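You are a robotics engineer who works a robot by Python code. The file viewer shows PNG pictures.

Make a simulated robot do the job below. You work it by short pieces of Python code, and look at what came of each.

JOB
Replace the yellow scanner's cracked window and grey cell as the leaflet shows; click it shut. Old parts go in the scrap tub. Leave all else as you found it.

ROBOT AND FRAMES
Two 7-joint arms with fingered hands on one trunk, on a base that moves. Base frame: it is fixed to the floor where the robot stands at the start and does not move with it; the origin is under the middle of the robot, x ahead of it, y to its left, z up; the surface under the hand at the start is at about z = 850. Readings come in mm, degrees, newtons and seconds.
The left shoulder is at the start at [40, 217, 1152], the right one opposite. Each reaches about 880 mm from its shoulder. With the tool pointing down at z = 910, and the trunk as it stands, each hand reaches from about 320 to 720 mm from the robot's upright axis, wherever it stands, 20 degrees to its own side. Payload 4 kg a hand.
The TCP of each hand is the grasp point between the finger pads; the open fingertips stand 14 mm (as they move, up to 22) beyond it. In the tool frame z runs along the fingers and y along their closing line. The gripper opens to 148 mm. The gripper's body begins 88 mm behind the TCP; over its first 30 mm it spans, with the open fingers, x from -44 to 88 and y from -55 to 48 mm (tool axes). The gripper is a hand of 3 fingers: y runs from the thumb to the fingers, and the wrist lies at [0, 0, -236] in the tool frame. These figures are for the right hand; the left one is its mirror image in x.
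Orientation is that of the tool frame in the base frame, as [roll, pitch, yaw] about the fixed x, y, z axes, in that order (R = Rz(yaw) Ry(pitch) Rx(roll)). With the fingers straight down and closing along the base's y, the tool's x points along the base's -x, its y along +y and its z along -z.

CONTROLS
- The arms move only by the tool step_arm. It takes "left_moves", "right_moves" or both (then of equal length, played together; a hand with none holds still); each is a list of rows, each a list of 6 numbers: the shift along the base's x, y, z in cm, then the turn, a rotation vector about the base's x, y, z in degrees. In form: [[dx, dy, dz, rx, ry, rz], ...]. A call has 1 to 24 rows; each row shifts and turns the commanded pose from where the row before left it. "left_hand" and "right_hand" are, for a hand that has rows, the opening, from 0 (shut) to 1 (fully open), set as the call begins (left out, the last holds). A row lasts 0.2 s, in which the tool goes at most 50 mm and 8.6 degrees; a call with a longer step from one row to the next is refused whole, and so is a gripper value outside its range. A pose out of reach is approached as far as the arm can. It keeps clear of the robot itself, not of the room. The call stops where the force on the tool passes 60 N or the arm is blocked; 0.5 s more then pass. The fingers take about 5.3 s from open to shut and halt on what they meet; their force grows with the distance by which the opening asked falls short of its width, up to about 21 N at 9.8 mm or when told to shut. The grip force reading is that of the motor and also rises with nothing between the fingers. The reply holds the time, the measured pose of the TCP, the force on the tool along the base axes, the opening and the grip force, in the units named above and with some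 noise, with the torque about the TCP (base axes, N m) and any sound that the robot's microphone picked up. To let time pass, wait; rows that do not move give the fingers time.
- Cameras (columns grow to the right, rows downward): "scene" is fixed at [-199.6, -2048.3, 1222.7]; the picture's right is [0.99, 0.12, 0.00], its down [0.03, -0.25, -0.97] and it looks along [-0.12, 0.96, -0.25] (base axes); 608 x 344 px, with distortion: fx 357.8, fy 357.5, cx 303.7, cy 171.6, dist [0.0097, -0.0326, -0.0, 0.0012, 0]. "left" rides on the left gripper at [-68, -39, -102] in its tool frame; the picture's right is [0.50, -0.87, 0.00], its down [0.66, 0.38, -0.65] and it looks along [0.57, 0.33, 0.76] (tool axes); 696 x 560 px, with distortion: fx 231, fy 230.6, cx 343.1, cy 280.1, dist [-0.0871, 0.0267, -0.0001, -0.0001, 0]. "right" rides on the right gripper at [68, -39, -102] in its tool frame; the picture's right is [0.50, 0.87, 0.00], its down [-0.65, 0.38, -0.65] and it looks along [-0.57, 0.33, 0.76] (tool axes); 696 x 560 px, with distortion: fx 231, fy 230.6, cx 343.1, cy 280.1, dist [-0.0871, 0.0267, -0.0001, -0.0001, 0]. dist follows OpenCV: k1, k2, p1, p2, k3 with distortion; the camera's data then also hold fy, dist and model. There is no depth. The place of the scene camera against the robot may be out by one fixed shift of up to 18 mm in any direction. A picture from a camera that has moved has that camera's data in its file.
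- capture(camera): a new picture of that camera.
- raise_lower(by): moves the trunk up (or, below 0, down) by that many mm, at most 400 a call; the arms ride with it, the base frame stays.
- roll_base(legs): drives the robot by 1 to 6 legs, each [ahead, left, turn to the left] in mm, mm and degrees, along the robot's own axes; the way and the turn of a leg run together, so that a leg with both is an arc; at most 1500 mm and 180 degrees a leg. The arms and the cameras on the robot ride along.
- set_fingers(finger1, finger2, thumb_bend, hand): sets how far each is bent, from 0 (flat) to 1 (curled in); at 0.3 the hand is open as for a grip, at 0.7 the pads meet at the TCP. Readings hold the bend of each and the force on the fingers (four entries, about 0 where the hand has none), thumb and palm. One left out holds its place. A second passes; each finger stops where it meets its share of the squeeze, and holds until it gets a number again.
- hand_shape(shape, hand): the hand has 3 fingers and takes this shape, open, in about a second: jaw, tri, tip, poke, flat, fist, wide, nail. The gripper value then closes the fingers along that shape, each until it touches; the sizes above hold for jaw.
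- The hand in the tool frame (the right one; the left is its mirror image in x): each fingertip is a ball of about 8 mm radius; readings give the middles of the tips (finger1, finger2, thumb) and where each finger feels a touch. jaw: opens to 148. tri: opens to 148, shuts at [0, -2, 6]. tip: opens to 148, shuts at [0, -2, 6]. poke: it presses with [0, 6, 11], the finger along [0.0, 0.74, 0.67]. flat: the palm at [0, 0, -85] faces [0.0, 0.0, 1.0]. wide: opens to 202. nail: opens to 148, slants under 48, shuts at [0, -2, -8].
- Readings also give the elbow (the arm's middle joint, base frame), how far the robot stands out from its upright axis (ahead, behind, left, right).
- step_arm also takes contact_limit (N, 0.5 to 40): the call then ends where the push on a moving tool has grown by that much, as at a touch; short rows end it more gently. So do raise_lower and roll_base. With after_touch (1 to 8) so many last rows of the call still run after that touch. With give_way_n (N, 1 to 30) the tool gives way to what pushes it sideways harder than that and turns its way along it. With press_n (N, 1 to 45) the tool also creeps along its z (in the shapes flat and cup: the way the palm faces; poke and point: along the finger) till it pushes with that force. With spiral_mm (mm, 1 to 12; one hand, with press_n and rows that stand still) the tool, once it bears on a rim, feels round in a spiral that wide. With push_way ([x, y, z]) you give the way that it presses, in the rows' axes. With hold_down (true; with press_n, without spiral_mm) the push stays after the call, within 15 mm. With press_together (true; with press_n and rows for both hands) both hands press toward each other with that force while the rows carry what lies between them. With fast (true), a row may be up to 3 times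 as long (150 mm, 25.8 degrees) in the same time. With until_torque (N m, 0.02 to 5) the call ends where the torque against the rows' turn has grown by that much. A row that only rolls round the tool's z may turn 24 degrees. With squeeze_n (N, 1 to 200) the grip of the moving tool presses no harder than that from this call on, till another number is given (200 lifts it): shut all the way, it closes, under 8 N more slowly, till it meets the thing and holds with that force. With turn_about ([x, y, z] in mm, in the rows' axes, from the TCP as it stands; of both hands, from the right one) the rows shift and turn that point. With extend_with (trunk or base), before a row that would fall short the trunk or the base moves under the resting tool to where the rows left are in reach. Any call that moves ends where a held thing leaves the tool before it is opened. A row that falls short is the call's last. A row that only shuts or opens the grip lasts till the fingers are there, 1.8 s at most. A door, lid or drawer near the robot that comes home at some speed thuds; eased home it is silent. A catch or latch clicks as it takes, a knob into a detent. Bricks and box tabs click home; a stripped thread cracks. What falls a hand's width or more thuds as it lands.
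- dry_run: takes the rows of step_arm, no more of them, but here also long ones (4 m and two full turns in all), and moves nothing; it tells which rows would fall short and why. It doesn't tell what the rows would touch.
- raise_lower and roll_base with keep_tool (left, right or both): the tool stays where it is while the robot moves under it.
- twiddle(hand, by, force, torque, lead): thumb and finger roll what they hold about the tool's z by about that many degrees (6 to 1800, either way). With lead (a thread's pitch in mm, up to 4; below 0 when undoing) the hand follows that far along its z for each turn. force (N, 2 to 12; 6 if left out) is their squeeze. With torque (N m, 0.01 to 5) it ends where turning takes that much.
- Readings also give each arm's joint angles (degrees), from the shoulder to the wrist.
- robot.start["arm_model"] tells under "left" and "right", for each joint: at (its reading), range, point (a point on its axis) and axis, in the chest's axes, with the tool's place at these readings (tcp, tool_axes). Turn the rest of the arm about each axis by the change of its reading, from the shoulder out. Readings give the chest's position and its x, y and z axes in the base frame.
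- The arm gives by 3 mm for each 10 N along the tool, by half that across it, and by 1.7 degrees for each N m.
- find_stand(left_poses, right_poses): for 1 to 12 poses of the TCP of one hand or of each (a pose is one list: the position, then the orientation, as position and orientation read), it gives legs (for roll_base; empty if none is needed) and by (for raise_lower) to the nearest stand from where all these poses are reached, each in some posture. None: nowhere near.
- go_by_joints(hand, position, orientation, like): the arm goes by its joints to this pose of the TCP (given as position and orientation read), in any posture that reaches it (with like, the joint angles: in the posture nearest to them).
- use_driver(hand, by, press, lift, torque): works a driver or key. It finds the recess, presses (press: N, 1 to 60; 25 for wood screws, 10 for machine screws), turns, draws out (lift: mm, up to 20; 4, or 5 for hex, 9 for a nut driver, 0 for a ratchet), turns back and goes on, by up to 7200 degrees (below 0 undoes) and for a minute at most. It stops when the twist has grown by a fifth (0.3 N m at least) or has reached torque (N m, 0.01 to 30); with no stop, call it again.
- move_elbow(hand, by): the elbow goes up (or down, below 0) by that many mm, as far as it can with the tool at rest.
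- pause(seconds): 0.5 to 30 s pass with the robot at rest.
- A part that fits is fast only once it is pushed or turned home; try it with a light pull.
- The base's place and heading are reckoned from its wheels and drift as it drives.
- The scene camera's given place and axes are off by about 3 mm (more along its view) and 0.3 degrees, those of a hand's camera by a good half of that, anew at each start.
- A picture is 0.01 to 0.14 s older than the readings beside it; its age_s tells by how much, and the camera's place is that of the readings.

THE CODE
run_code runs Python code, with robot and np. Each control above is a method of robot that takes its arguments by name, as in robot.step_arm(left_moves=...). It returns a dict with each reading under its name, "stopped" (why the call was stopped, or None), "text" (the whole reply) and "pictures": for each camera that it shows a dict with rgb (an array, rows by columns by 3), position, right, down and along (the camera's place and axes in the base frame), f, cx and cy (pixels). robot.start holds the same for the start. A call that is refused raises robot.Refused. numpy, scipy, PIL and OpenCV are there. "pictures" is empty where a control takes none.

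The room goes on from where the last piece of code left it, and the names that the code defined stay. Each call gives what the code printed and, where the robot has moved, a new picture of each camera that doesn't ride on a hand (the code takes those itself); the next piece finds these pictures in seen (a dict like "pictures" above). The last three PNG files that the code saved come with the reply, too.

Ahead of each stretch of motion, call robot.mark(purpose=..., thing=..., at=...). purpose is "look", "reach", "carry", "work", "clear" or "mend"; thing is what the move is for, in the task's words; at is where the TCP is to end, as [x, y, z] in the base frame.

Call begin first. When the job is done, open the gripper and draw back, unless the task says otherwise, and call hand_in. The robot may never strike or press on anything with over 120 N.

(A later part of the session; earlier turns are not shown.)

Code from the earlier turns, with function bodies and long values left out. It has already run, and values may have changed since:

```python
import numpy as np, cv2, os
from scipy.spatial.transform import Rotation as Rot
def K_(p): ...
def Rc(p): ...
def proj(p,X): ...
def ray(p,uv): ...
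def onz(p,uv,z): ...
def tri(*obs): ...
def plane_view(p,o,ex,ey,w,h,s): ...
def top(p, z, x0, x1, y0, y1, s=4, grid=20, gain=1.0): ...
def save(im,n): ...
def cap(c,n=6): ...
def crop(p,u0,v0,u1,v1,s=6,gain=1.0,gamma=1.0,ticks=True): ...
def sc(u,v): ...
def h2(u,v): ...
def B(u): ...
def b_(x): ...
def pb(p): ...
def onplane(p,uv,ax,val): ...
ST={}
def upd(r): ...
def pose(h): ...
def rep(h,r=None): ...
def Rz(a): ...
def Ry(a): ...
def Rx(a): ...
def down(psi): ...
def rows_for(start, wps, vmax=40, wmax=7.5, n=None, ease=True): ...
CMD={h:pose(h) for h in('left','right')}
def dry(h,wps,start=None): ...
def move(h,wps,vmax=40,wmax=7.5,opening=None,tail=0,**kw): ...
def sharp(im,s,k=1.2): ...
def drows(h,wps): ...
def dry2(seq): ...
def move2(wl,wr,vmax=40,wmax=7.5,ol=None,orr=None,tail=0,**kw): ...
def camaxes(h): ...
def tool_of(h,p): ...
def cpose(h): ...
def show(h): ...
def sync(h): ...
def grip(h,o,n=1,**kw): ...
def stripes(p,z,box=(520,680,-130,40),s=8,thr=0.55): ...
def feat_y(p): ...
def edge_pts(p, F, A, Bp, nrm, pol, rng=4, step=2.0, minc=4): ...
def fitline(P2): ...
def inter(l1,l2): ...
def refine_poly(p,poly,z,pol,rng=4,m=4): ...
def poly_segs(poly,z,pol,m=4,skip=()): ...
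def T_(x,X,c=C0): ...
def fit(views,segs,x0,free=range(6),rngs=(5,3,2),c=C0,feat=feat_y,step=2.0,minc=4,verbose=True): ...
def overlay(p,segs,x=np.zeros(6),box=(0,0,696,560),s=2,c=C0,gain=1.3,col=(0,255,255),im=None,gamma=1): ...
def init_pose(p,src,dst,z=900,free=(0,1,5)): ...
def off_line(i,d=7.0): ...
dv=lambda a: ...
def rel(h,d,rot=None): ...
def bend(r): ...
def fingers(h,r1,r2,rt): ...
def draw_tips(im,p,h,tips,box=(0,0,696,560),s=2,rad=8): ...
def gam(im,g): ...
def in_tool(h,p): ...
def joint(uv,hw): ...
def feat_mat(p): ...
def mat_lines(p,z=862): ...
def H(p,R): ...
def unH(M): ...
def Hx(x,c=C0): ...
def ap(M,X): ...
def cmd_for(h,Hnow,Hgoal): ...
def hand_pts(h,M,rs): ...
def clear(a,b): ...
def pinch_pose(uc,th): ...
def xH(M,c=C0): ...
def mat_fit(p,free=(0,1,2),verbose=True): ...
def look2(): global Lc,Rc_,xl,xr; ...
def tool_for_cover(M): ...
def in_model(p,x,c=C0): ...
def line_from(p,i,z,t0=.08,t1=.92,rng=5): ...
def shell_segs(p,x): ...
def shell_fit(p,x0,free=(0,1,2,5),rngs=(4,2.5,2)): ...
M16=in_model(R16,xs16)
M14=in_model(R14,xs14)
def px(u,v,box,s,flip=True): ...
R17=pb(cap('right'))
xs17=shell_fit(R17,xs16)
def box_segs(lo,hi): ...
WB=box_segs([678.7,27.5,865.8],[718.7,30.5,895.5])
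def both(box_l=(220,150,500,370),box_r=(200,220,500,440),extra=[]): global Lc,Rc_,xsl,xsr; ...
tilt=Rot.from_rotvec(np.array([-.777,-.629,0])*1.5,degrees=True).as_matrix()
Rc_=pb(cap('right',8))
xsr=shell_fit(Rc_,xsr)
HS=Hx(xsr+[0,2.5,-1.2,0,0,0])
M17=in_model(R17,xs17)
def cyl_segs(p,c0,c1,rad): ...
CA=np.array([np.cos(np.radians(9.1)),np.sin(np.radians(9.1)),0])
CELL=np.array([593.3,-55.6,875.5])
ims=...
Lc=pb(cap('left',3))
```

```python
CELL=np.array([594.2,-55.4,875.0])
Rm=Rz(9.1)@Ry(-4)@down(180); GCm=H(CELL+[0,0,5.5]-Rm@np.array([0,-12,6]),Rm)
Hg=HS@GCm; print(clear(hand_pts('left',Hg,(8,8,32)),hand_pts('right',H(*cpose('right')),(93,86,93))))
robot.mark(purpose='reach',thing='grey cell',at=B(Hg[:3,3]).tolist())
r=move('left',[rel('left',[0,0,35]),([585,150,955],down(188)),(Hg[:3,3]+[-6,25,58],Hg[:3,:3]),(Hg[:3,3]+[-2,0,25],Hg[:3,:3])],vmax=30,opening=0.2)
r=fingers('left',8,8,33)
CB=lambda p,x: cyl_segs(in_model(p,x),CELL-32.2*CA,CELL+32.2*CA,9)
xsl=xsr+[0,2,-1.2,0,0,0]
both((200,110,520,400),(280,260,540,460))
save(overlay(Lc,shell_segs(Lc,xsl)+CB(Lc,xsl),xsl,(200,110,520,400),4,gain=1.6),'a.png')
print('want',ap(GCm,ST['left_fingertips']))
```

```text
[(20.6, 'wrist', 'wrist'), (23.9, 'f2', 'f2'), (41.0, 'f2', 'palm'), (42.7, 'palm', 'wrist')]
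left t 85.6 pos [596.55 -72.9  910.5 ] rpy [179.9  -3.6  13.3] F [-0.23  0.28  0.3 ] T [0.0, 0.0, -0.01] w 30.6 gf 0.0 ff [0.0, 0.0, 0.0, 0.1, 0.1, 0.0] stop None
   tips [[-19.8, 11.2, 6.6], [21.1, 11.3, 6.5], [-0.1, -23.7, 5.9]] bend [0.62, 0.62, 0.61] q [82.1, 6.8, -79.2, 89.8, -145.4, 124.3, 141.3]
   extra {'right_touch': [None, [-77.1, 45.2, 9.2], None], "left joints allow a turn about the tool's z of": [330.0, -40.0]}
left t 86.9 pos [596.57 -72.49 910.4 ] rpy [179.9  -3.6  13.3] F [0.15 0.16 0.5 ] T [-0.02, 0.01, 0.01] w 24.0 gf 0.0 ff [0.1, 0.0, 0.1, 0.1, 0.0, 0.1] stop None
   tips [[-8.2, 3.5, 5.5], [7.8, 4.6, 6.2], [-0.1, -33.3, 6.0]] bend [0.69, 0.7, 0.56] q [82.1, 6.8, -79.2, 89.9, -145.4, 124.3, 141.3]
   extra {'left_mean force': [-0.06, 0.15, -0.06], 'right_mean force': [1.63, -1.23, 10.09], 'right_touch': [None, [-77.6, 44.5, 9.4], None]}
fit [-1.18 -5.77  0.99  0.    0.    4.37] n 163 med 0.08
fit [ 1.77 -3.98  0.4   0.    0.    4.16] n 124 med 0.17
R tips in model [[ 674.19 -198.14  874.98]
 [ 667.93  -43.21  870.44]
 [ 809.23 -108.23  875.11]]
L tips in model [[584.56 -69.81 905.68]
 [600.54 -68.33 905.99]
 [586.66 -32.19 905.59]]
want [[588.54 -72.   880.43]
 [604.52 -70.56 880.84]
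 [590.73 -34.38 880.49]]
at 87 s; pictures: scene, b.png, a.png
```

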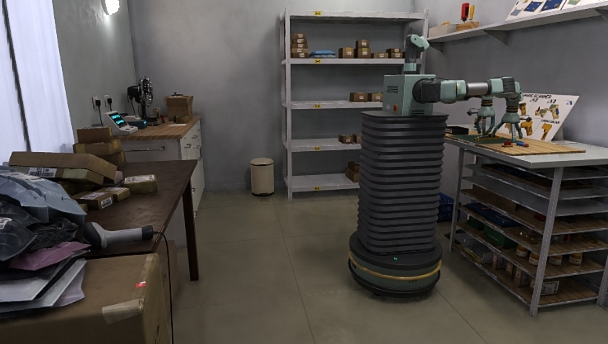

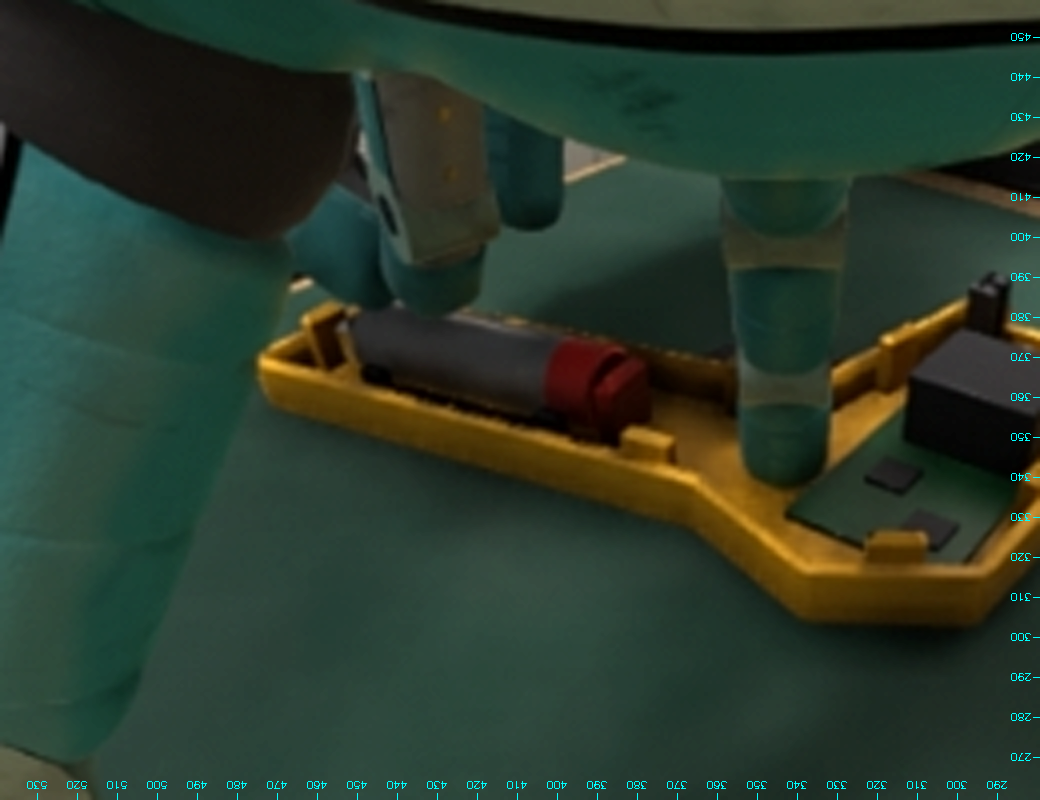

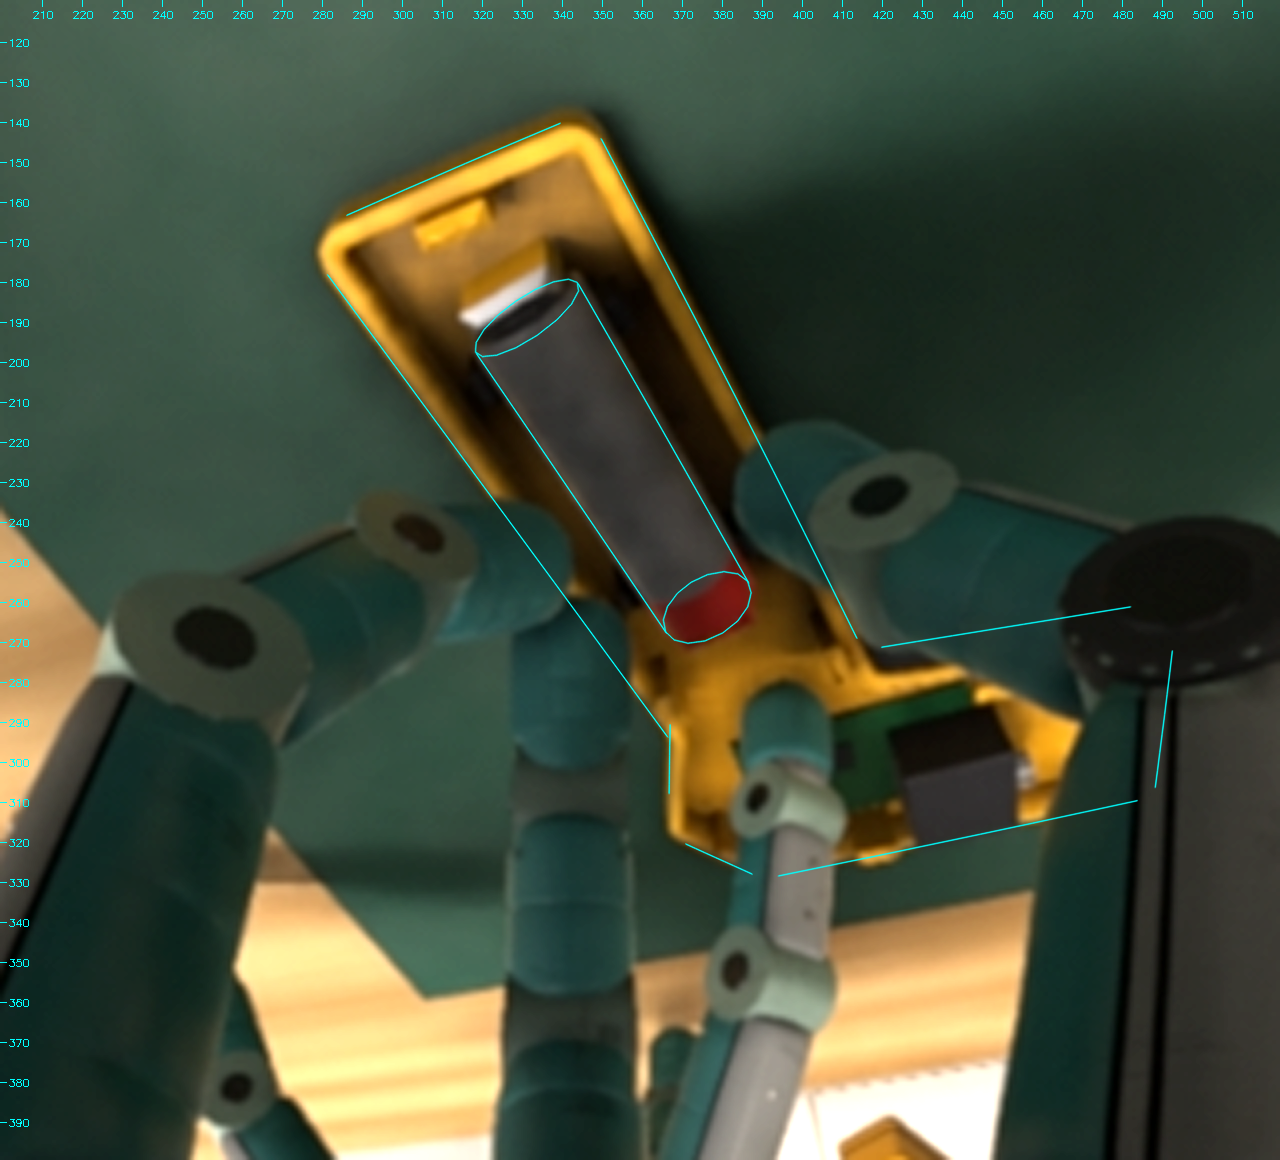

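```python
r=move('left',[rel('left',[2.5,-2.2,-18])],vmax=9)
r=move('left',[rel('left',[0,0,-9])],vmax=2,contact_limit=2.5,tail=2)
xsl=xsl+[-1.5,0,0,0,0,0]
both((200,110,520,400),(280,260,540,460))
save(overlay(Lc,shell_segs(Lc,xsl)+CB(Lc,xsl),xsl,(200,110,520,400),4,gain=1.8),'a.png')
```

```text
left t 87.9 pos [597.01 -74.82 894.5 ] rpy [179.9  -3.6  13.4] F [-0.07  0.44  0.2 ] T [-0.03, -0.03, 0.01] w 23.8 gf 0.2 ff [0.0, 0.0, 0.1, 0.0, 0.0, 0.0] stop None
   tips [[-8.2, 3.5, 5.5], [7.3, 4.0, 6.2], [-0.1, -33.3, 6.0]] bend [0.7, 0.7, 0.56] q [80.5, 6.5, -79.8, 88.9, -146.2, 122.8, 141.5]
   extra {'right_touch': [None, [-77.8, 45.1, 8.7], None], "left joints allow a turn about the tool's z of": [330.0, -40.0]}
left t 89.2 pos [597.7  -74.61 891.  ] rpy [179.9  -3.6  13.4] F [-0.22 -0.04  0.7 ] T [0.02, 0.0, -0.03] w 23.9 gf 0.1 ff [0.0, 0.1, 0.0, 0.1, 0.0, 0.0] stop stopped in row 4 (left hand): the force on the tool changed by as much as was asked; the commanded pose now lies on the row's line, as far along as the tool got
   tips [[-7.2, 5.5, 5.9], [7.9, 4.1, 6.4], [-0.1, -33.3, 6.0]] bend [0.7, 0.69, 0.56] q [80.2, 6.4, -79.9, 88.9, -146.4, 122.5, 141.7]
   extra {'right_touch': [None, [-73.1, 41.6, 11.6], None], "left joints allow a turn about the tool's z of": [330.0, -40.0], 'stopped in row 4 (left hand)': "the force on the tool changed by as much as was asked; the commanded pose now lies on the row's line, as far along as the tool got"}
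fit [-1.93 -6.49  1.89  0.    0.    4.28] n 127 med 0.1
fit [ 1.82 -3.01  0.88  0.    0.    4.17] n 109 med 0.26
R tips in model [[ 674.29 -196.98  875.11]
 [ 668.01  -43.01  871.82]
 [ 809.06 -106.68  874.87]]
L tips in model [[586.78 -74.55 885.01]
 [601.46 -70.73 885.47]
 [587.53 -35.11 885.26]]
at 89 s; pictures: scene, b.png, a.png
```

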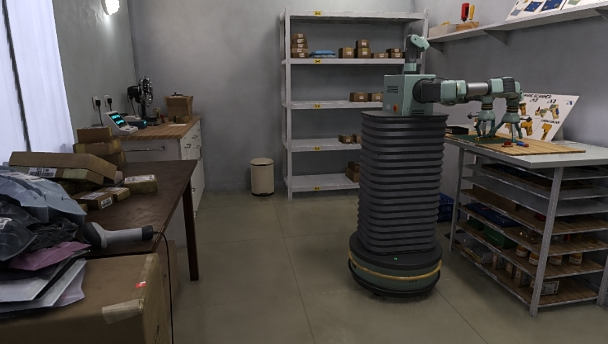

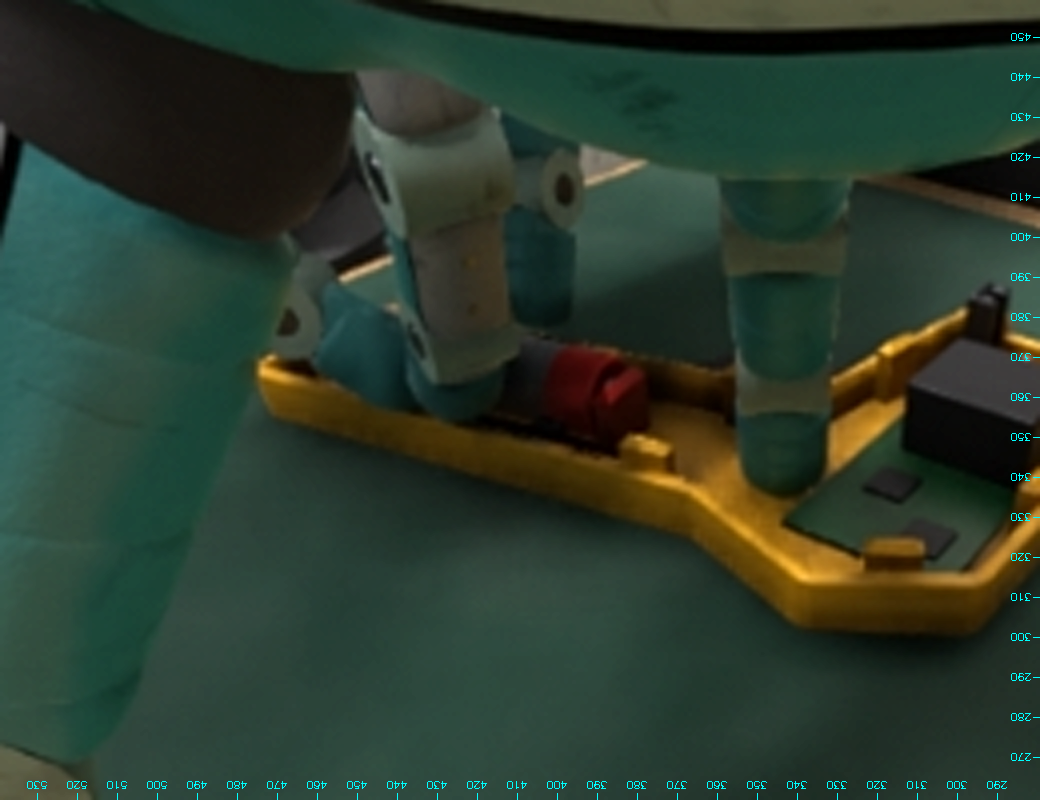

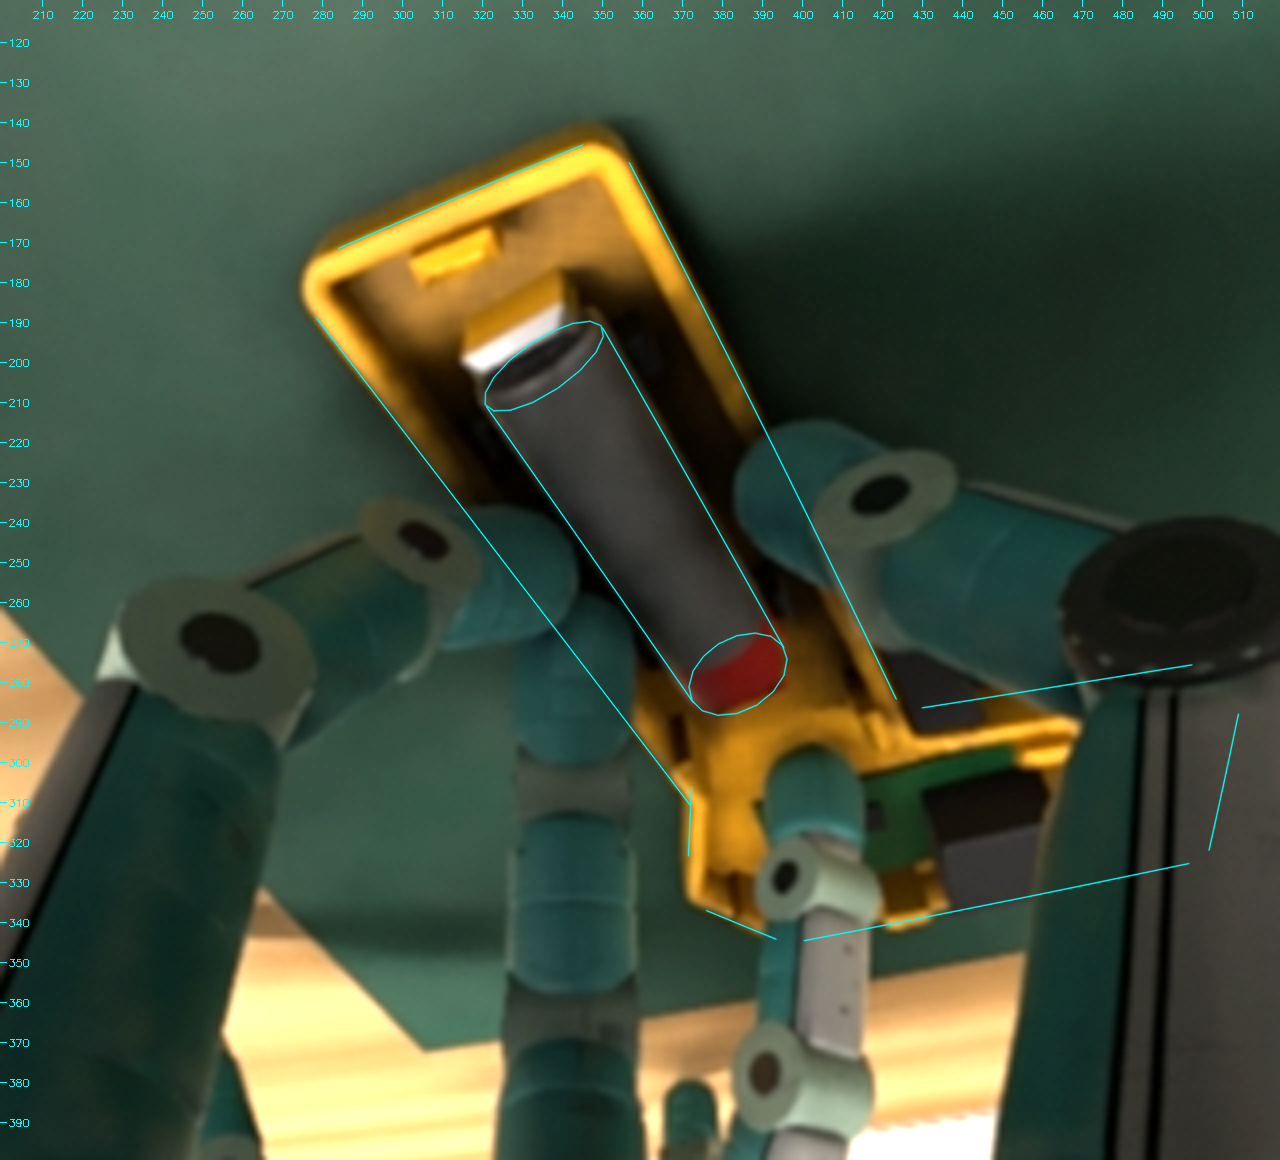

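```python
rep('right')
r=move('left',[rel('left',[0,1.0,-4.5])],vmax=1.6,tail=3)
both((200,110,520,400),(280,260,540,460))
save(overlay(Lc,shell_segs(Lc,xsl)+CB(Lc,xsl),xsl,(260,160,460,340),6,gain=2.2),'a.png')
save(crop(Rc_,370,320,490,410,10,2.2)[::-1,::-1].copy(),'b.png')
```

```text
right t 89.2 pos [ 718.93 -111.78  877.4 ] rpy [179.7   0.6 -81.8] F [-0.65 -0.43  3.  ] T [0.18, 0.11, -0.02] w 147.0 gf 1.6 ff [0.1, 2.6, 0.0, 0.1, 0.0, 0.0] stop stopped in row 4 (left hand): the force on the tool changed by as much as was asked; the commanded pose now lies on the row's line, as far along as the tool got
   tips [[81.0, 47.3, -0.2], [-73.0, 42.7, 4.3], [0.4, -93.5, -0.3]] bend [0.2, 0.29, 0.12] q [94.3, 10.0, -107.8, 58.4, -104.5, 92.7, 10.0]
left t 91.2 pos [598.81 -73.38 889.2 ] rpy [179.6  -3.8  13.4] F [ 0.61 -0.4   5.8 ] T [-0.04, 0.0, 0.0] w 24.1 gf 3.4 ff [3.4, 4.4, 0.0, 0.1, 0.1, 0.1] stop None
   tips [[-8.4, 3.9, 4.7], [6.2, 4.0, 6.0], [-0.1, -33.3, 6.0]] bend [0.7, 0.7, 0.56] q [80.0, 6.6, -79.9, 88.9, -146.5, 122.2, 141.6]
   extra {'left_mean force': [-1.07, -0.72, 6.59], 'left_touch': [[-2.9, 5.9, 11.5], [2.0, 7.0, 13.1], None], 'right_mean force': [-1.25, 0.38, 2.85], 'right_touch': [None, [-72.8, 41.9, 11.1], None], "left joints allow a turn about the tool's z of": [330.0, -40.0]}
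fit [-8.98  1.72 -6.61  0.    0.    4.5 ] n 119 med 0.16
fit [ 2.78 -3.94  0.27  0.    0.    4.09] n 110 med 0.21
R tips in model [[ 681.71 -205.32  883.05]
 [ 676.    -51.32  879.83]
 [ 816.82 -115.51  883.09]]
L tips in model [[586.35 -71.96 885.84]
 [600.83 -69.71 885.52]
 [588.64 -33.9  884.9 ]]
at 91 s; pictures: scene, a.png, b.png
```

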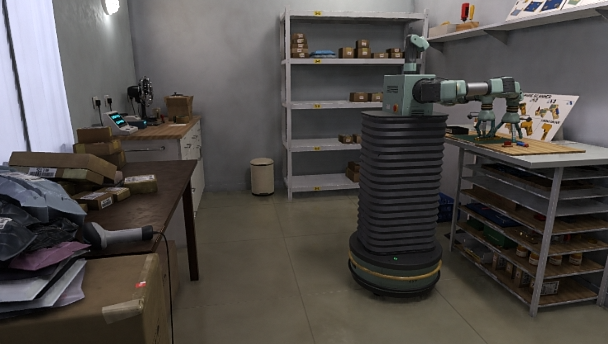

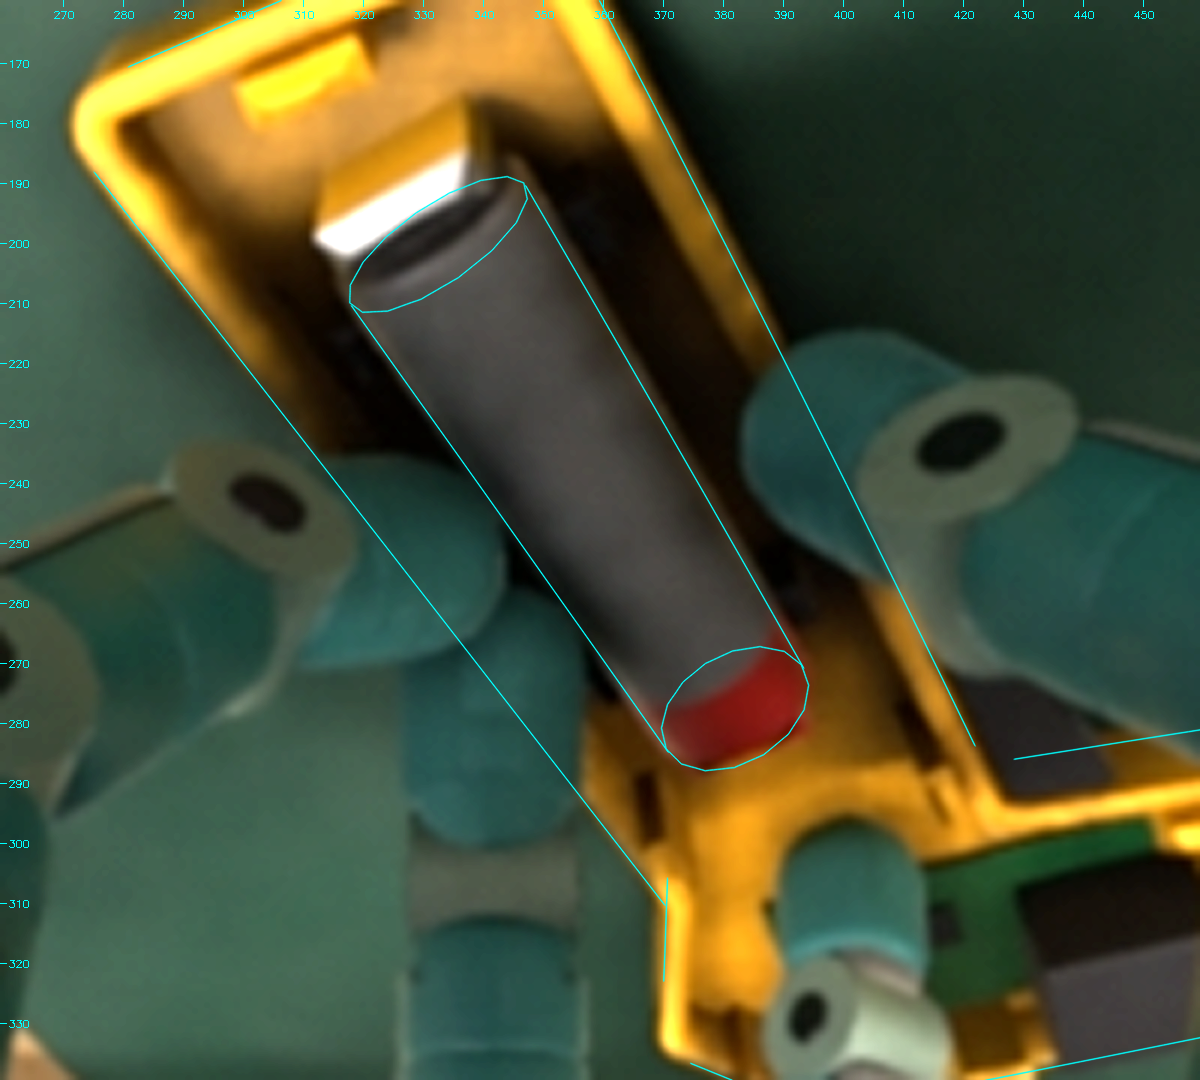

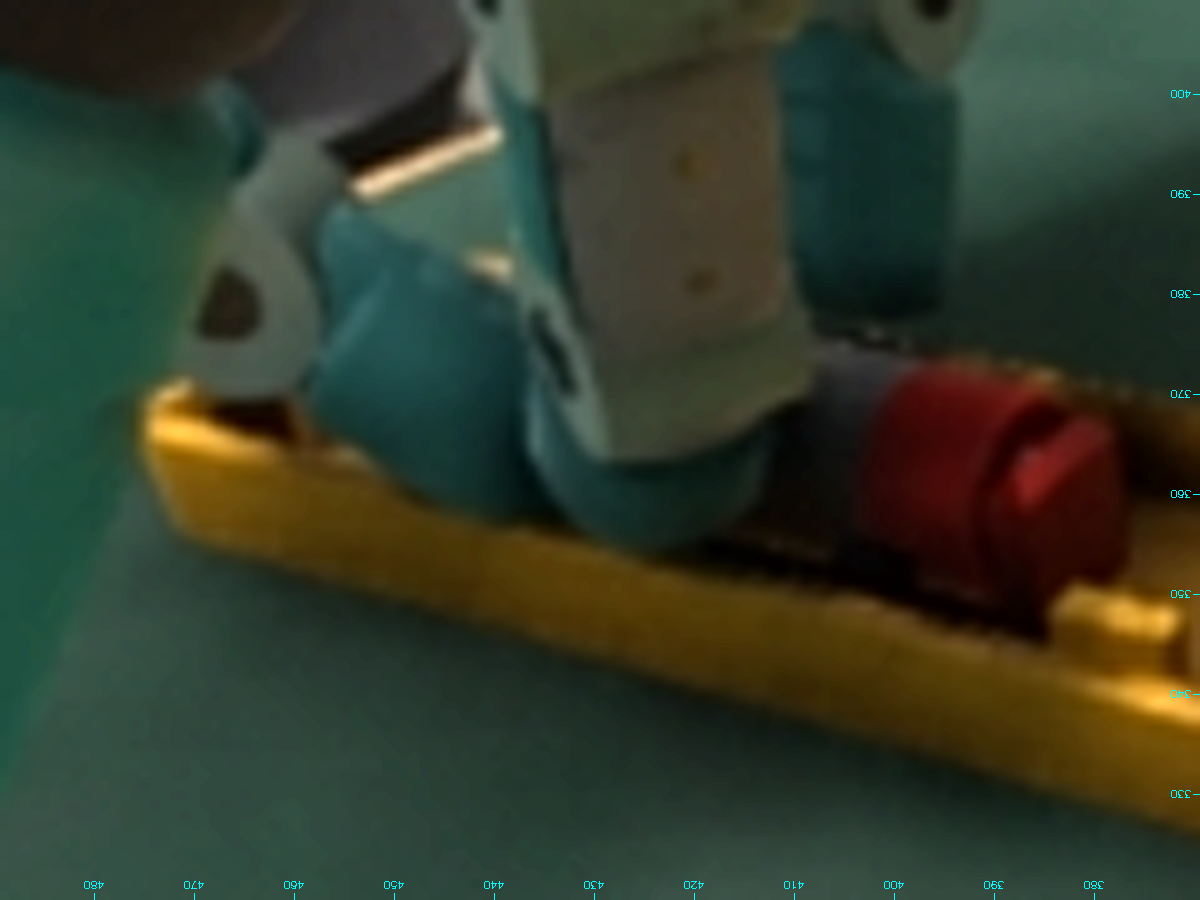

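```python
xsr=np.array([-1.9,-6.4,1.8,0,0,4.28])
r=move('left',[rel('left',[0,1.8,1.2])],vmax=2)
r=grip('left',0.0,2,squeeze_n=10)
Lc=pb(cap('left'));Rc_=pb(cap('right'))
save(crop(Lc,260,160,460,340,5,2.2),'a.png')
save(crop(Rc_,370,320,490,410,8,2.2)[::-1,::-1].copy(),'b.png')
```

```text
left t 92.8 pos [599.44 -73.37 890.4 ] rpy [179.6  -3.8  13.4] F [ 0.93 -0.39  2.2 ] T [-0.02, -0.0, 0.04] w 24.5 gf 0.9 ff [0.0, 1.6, 0.0, 0.0, 0.0, 0.0] stop stopped in row 2 (left hand): the held thing left the tool; the commanded pose is now the measured one
   tips [[-7.8, 5.8, 6.0], [6.2, 4.0, 6.0], [-0.1, -33.3, 6.0]] bend [0.69, 0.7, 0.56] q [80.1, 6.8, -79.8, 89.3, -146.4, 122.3, 141.7]
   extra {'left_touch': [None, [2.6, 5.8, 12.5], None], 'right_touch': [None, [-72.0, 42.3, 11.0], None], "left joints allow a turn about the tool's z of": [330.0, -40.0], 'stopped in row 2 (left hand)': 'the held thing left the tool; the commanded pose is now the measured one'}
left t 94.0 pos [598.83 -74.01 892.5 ] rpy [179.6  -3.8  13.3] F [ 1.27 -1.33  1.9 ] T [-0.01, -0.01, -0.04] w 16.5 gf 5.2 ff [0.0, 0.0, 0.0, 0.1, 1.8, 0.0] stop None
   tips [[-6.6, 2.3, 6.1], [5.0, 0.9, 7.1], [-0.7, -24.9, 4.4]] bend [0.7, 0.71, 0.6] q [80.1, 6.7, -79.8, 89.2, -146.4, 122.3, 141.7]
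   extra {'left_mean force': [0.73, -1.04, 1.48], 'left_touch': [None, None, [0.0, -20.1, 9.1]], 'right_mean force': [-0.75, 0.45, 1.81], 'right_touch': [None, [-71.3, 41.0, 11.8], None], "left joints allow a turn about the tool's z of": [330.0, -40.0]}
at 94 s; pictures: scene, a.png, b.png
```

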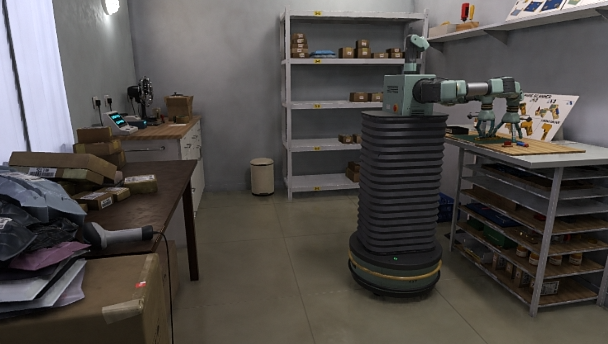

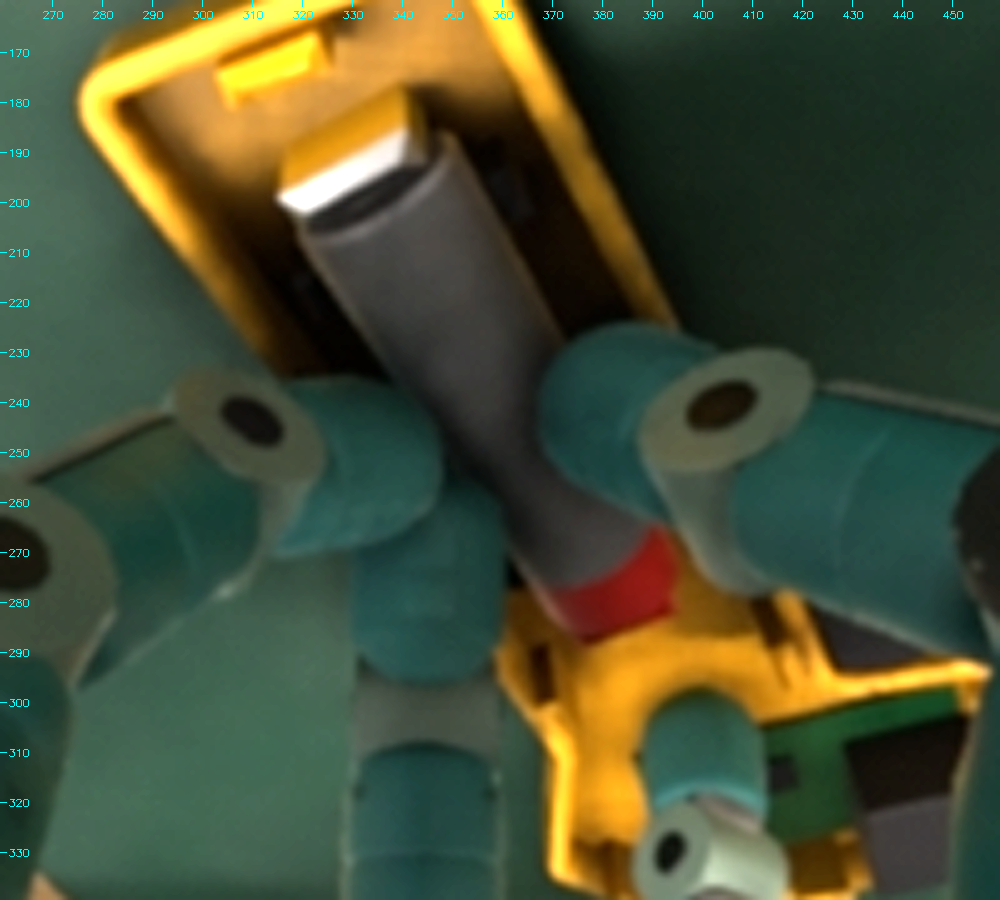

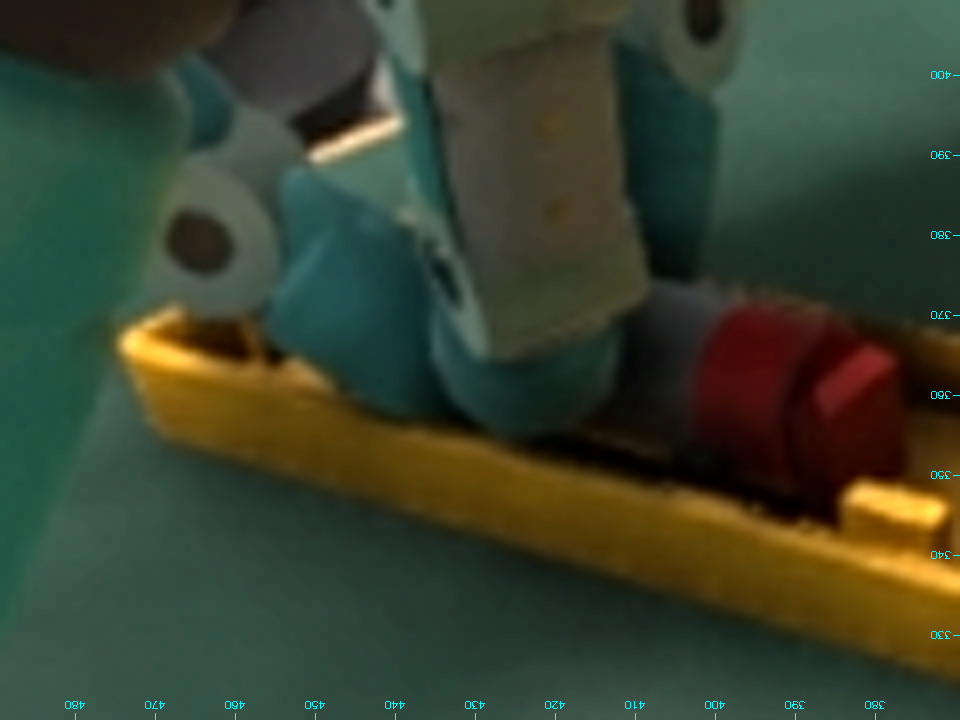

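```python
r=upd(robot.pause(seconds=0.8)); rep('left',r)
robot.mark(purpose='work',thing='grey cell',at=B(CMD['left'][0]+[0,0,8]).tolist())
r=move('left',[rel('left',[0,0,7])],vmax=2.5,tail=3)
Lc=pb(cap('left'));Rc_=pb(cap('right'))
save(crop(Lc,260,160,460,340,5,2.2),'a.png')
save(crop(Rc_,370,320,490,410,8,2.2)[::-1,::-1].copy(),'b.png')
```

```text
left t 94.8 pos [598.83 -74.01 892.5 ] rpy [179.6  -3.8  13.3] F [ 0.88 -1.21  1.7 ] T [-0.01, -0.01, -0.02] w 16.4 gf 4.7 ff [0.1, 0.0, 0.0, 0.0, 1.7, 0.0] stop None
   tips [[-6.6, 2.3, 6.1], [5.0, 0.9, 7.1], [-0.7, -24.9, 4.4]] bend [0.7, 0.71, 0.6] q [80.1, 6.7, -79.8, 89.2, -146.4, 122.3, 141.7]
   extra {'left_mean force': [1.26, -1.09, 1.63], 'left_touch': [None, None, [-0.1, -19.7, 8.5]], 'right_mean force': [-0.88, 0.75, 2.02], 'right_touch': [None, [-71.4, 41.6, 11.3], None]}
left t 96.1 pos [598.98 -72.49 897.6 ] rpy [179.6  -3.7  13.4] F [-0.1   0.03 -0.3 ] T [-0.01, -0.01, -0.04] w 11.5 gf 0.0 ff [0.1, 0.0, 0.0, 0.1, 0.0, 0.1] stop stopped in row 6 (left hand): the held thing left the tool; the commanded pose is now the measured one
   tips [[-7.0, 2.5, 7.4], [6.1, -1.0, 7.4], [0.4, -22.4, 4.9]] bend [0.7, 0.71, 0.62] q [80.8, 6.7, -79.7, 89.2, -146.0, 122.8, 141.5]
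   extra {'left_mean force': [0.56, -0.08, -0.15], 'right_mean force': [-1.34, 0.56, 1.91], 'right_touch': [None, [-70.1, 40.6, 11.5], None], "left joints allow a turn about the tool's z of": [330.0, -40.0], 'stopped in row 6 (left hand)': 'the held thing left the tool; the commanded pose is now the measured one'}
at 97 s; pictures: scene, a.png, b.png
```

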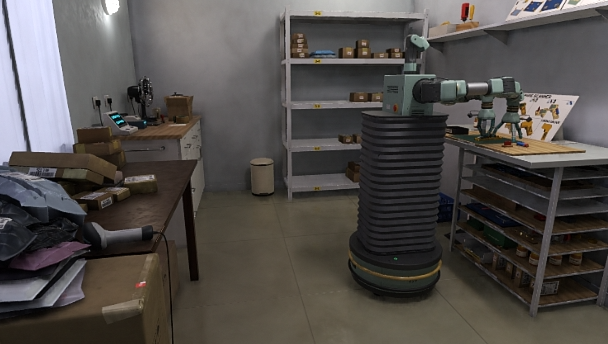

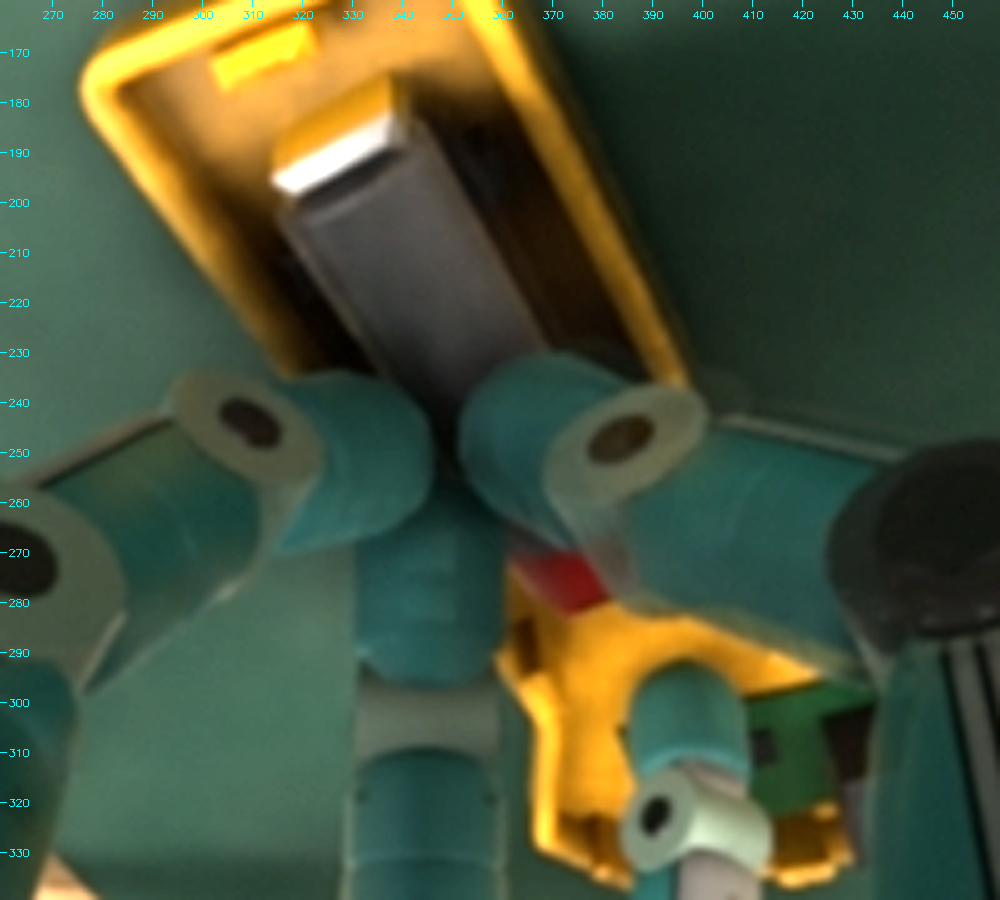

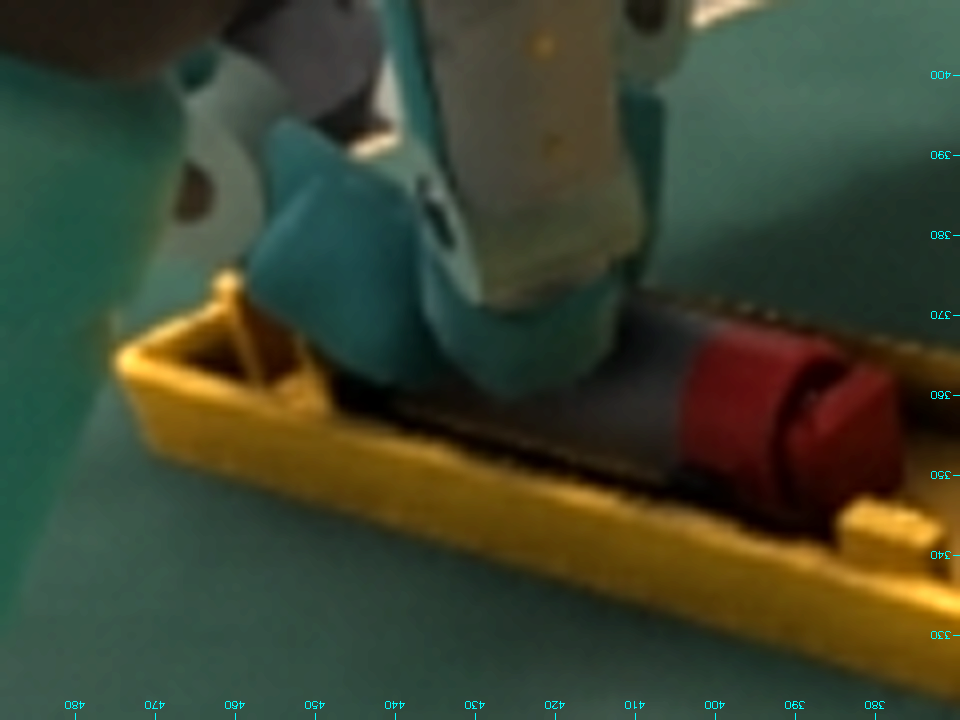

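```python
robot.mark(purpose='mend',thing='grey cell',at=B(CMD['left'][0]+[-4,6,18]).tolist())
r=move('left',[rel('left',[-5,6,18],Rot.from_rotvec(np.array([-.23,.97,0])*2,degrees=True).as_matrix())],vmax=9)
print(clear(hand_pts('left',H(*cpose('left')),(82,82,82)),hand_pts('right',H(*cpose('right')),(93,84,93))))
r=upd(robot.hand_shape(shape='nail',hand='left')); rep('left',r)
r=grip('left',30/148,2)
Lc=pb(cap('left'));Rc_=pb(cap('right'))
save(crop(Lc,200,120,520,380,4,1.8),'a.png')
save(crop(Rc_,350,320,500,440,8,2.2)[::-1,::-1].copy(),'b.png')
```

```text
left t 97.7 pos [595.28 -67.49 915.1 ] rpy [179.8  -2.3  13.4] F [0.31 0.32 0.  ] T [0.01, -0.01, -0.01] w 1.0 gf 0.2 ff [0.0, 0.0, 0.0, 0.0, 0.1, 0.0] stop stopped in row 3 (left hand): the held thing left the tool; the commanded pose is now the measured one
   tips [[-5.6, 1.4, 7.0], [6.1, -1.0, 7.4], [0.1, -11.7, 5.4]] bend [0.7, 0.71, 0.67] q [82.4, 7.5, -78.7, 89.7, -143.8, 124.5, 140.5]
   extra {'right_touch': [None, [-68.4, 39.9, 12.8], None], "left joints allow a turn about the tool's z of": [330.0, -40.0], 'stopped in row 3 (left hand)': 'the held thing left the tool; the commanded pose is now the measured one'}
[(5.9, 'f2', 'f2'), (14.7, 'f2', 'palm'), (27.1, 'wrist', 'wrist'), (38.9, 'palm', 'wrist')]
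left t 98.6 pos [595.44 -67.65 915.3 ] rpy [179.8  -2.3  13.4] F [-0.32 -1.05 -0.2 ] T [0.0, 0.0, 0.01] w 138.6 gf 0.1 ff [0.0, 0.0, 0.1, 0.0, 0.0, 0.0] stop None
   tips [[-66.1, 39.0, 8.9], [65.9, 37.9, 8.2], [1.3, -77.7, 6.8]] bend [0.33, 0.33, 0.33] q [82.5, 7.5, -78.7, 89.6, -143.7, 124.5, 140.5]
   extra {'right_touch': [None, [-68.0, 40.0, 13.0], None]}
left t 101.4 pos [595.44 -67.65 915.2 ] rpy [179.8  -2.3  13.4] F [0.02 0.41 0.1 ] T [-0.0, -0.01, 0.02] w 31.0 gf 0.1 ff [0.0, 0.0, 0.0, 0.0, 0.0, 0.0] stop None
   tips [[-19.7, 11.7, -7.7], [20.2, 11.1, -9.2], [-1.0, -23.0, -8.0]] bend [0.67, 0.67, 0.55] q [82.5, 7.5, -78.7, 89.6, -143.7, 124.5, 140.5]
   extra {'left_mean force': [0.1, -0.05, -0.1], 'right_mean force': [-0.53, 0.51, 1.28], 'right_touch': [None, [-68.3, 40.0, 13.0], None], "left joints allow a turn about the tool's z of": [330.0, -40.0]}
at 101 s; pictures: scene, a.png, b.png
```

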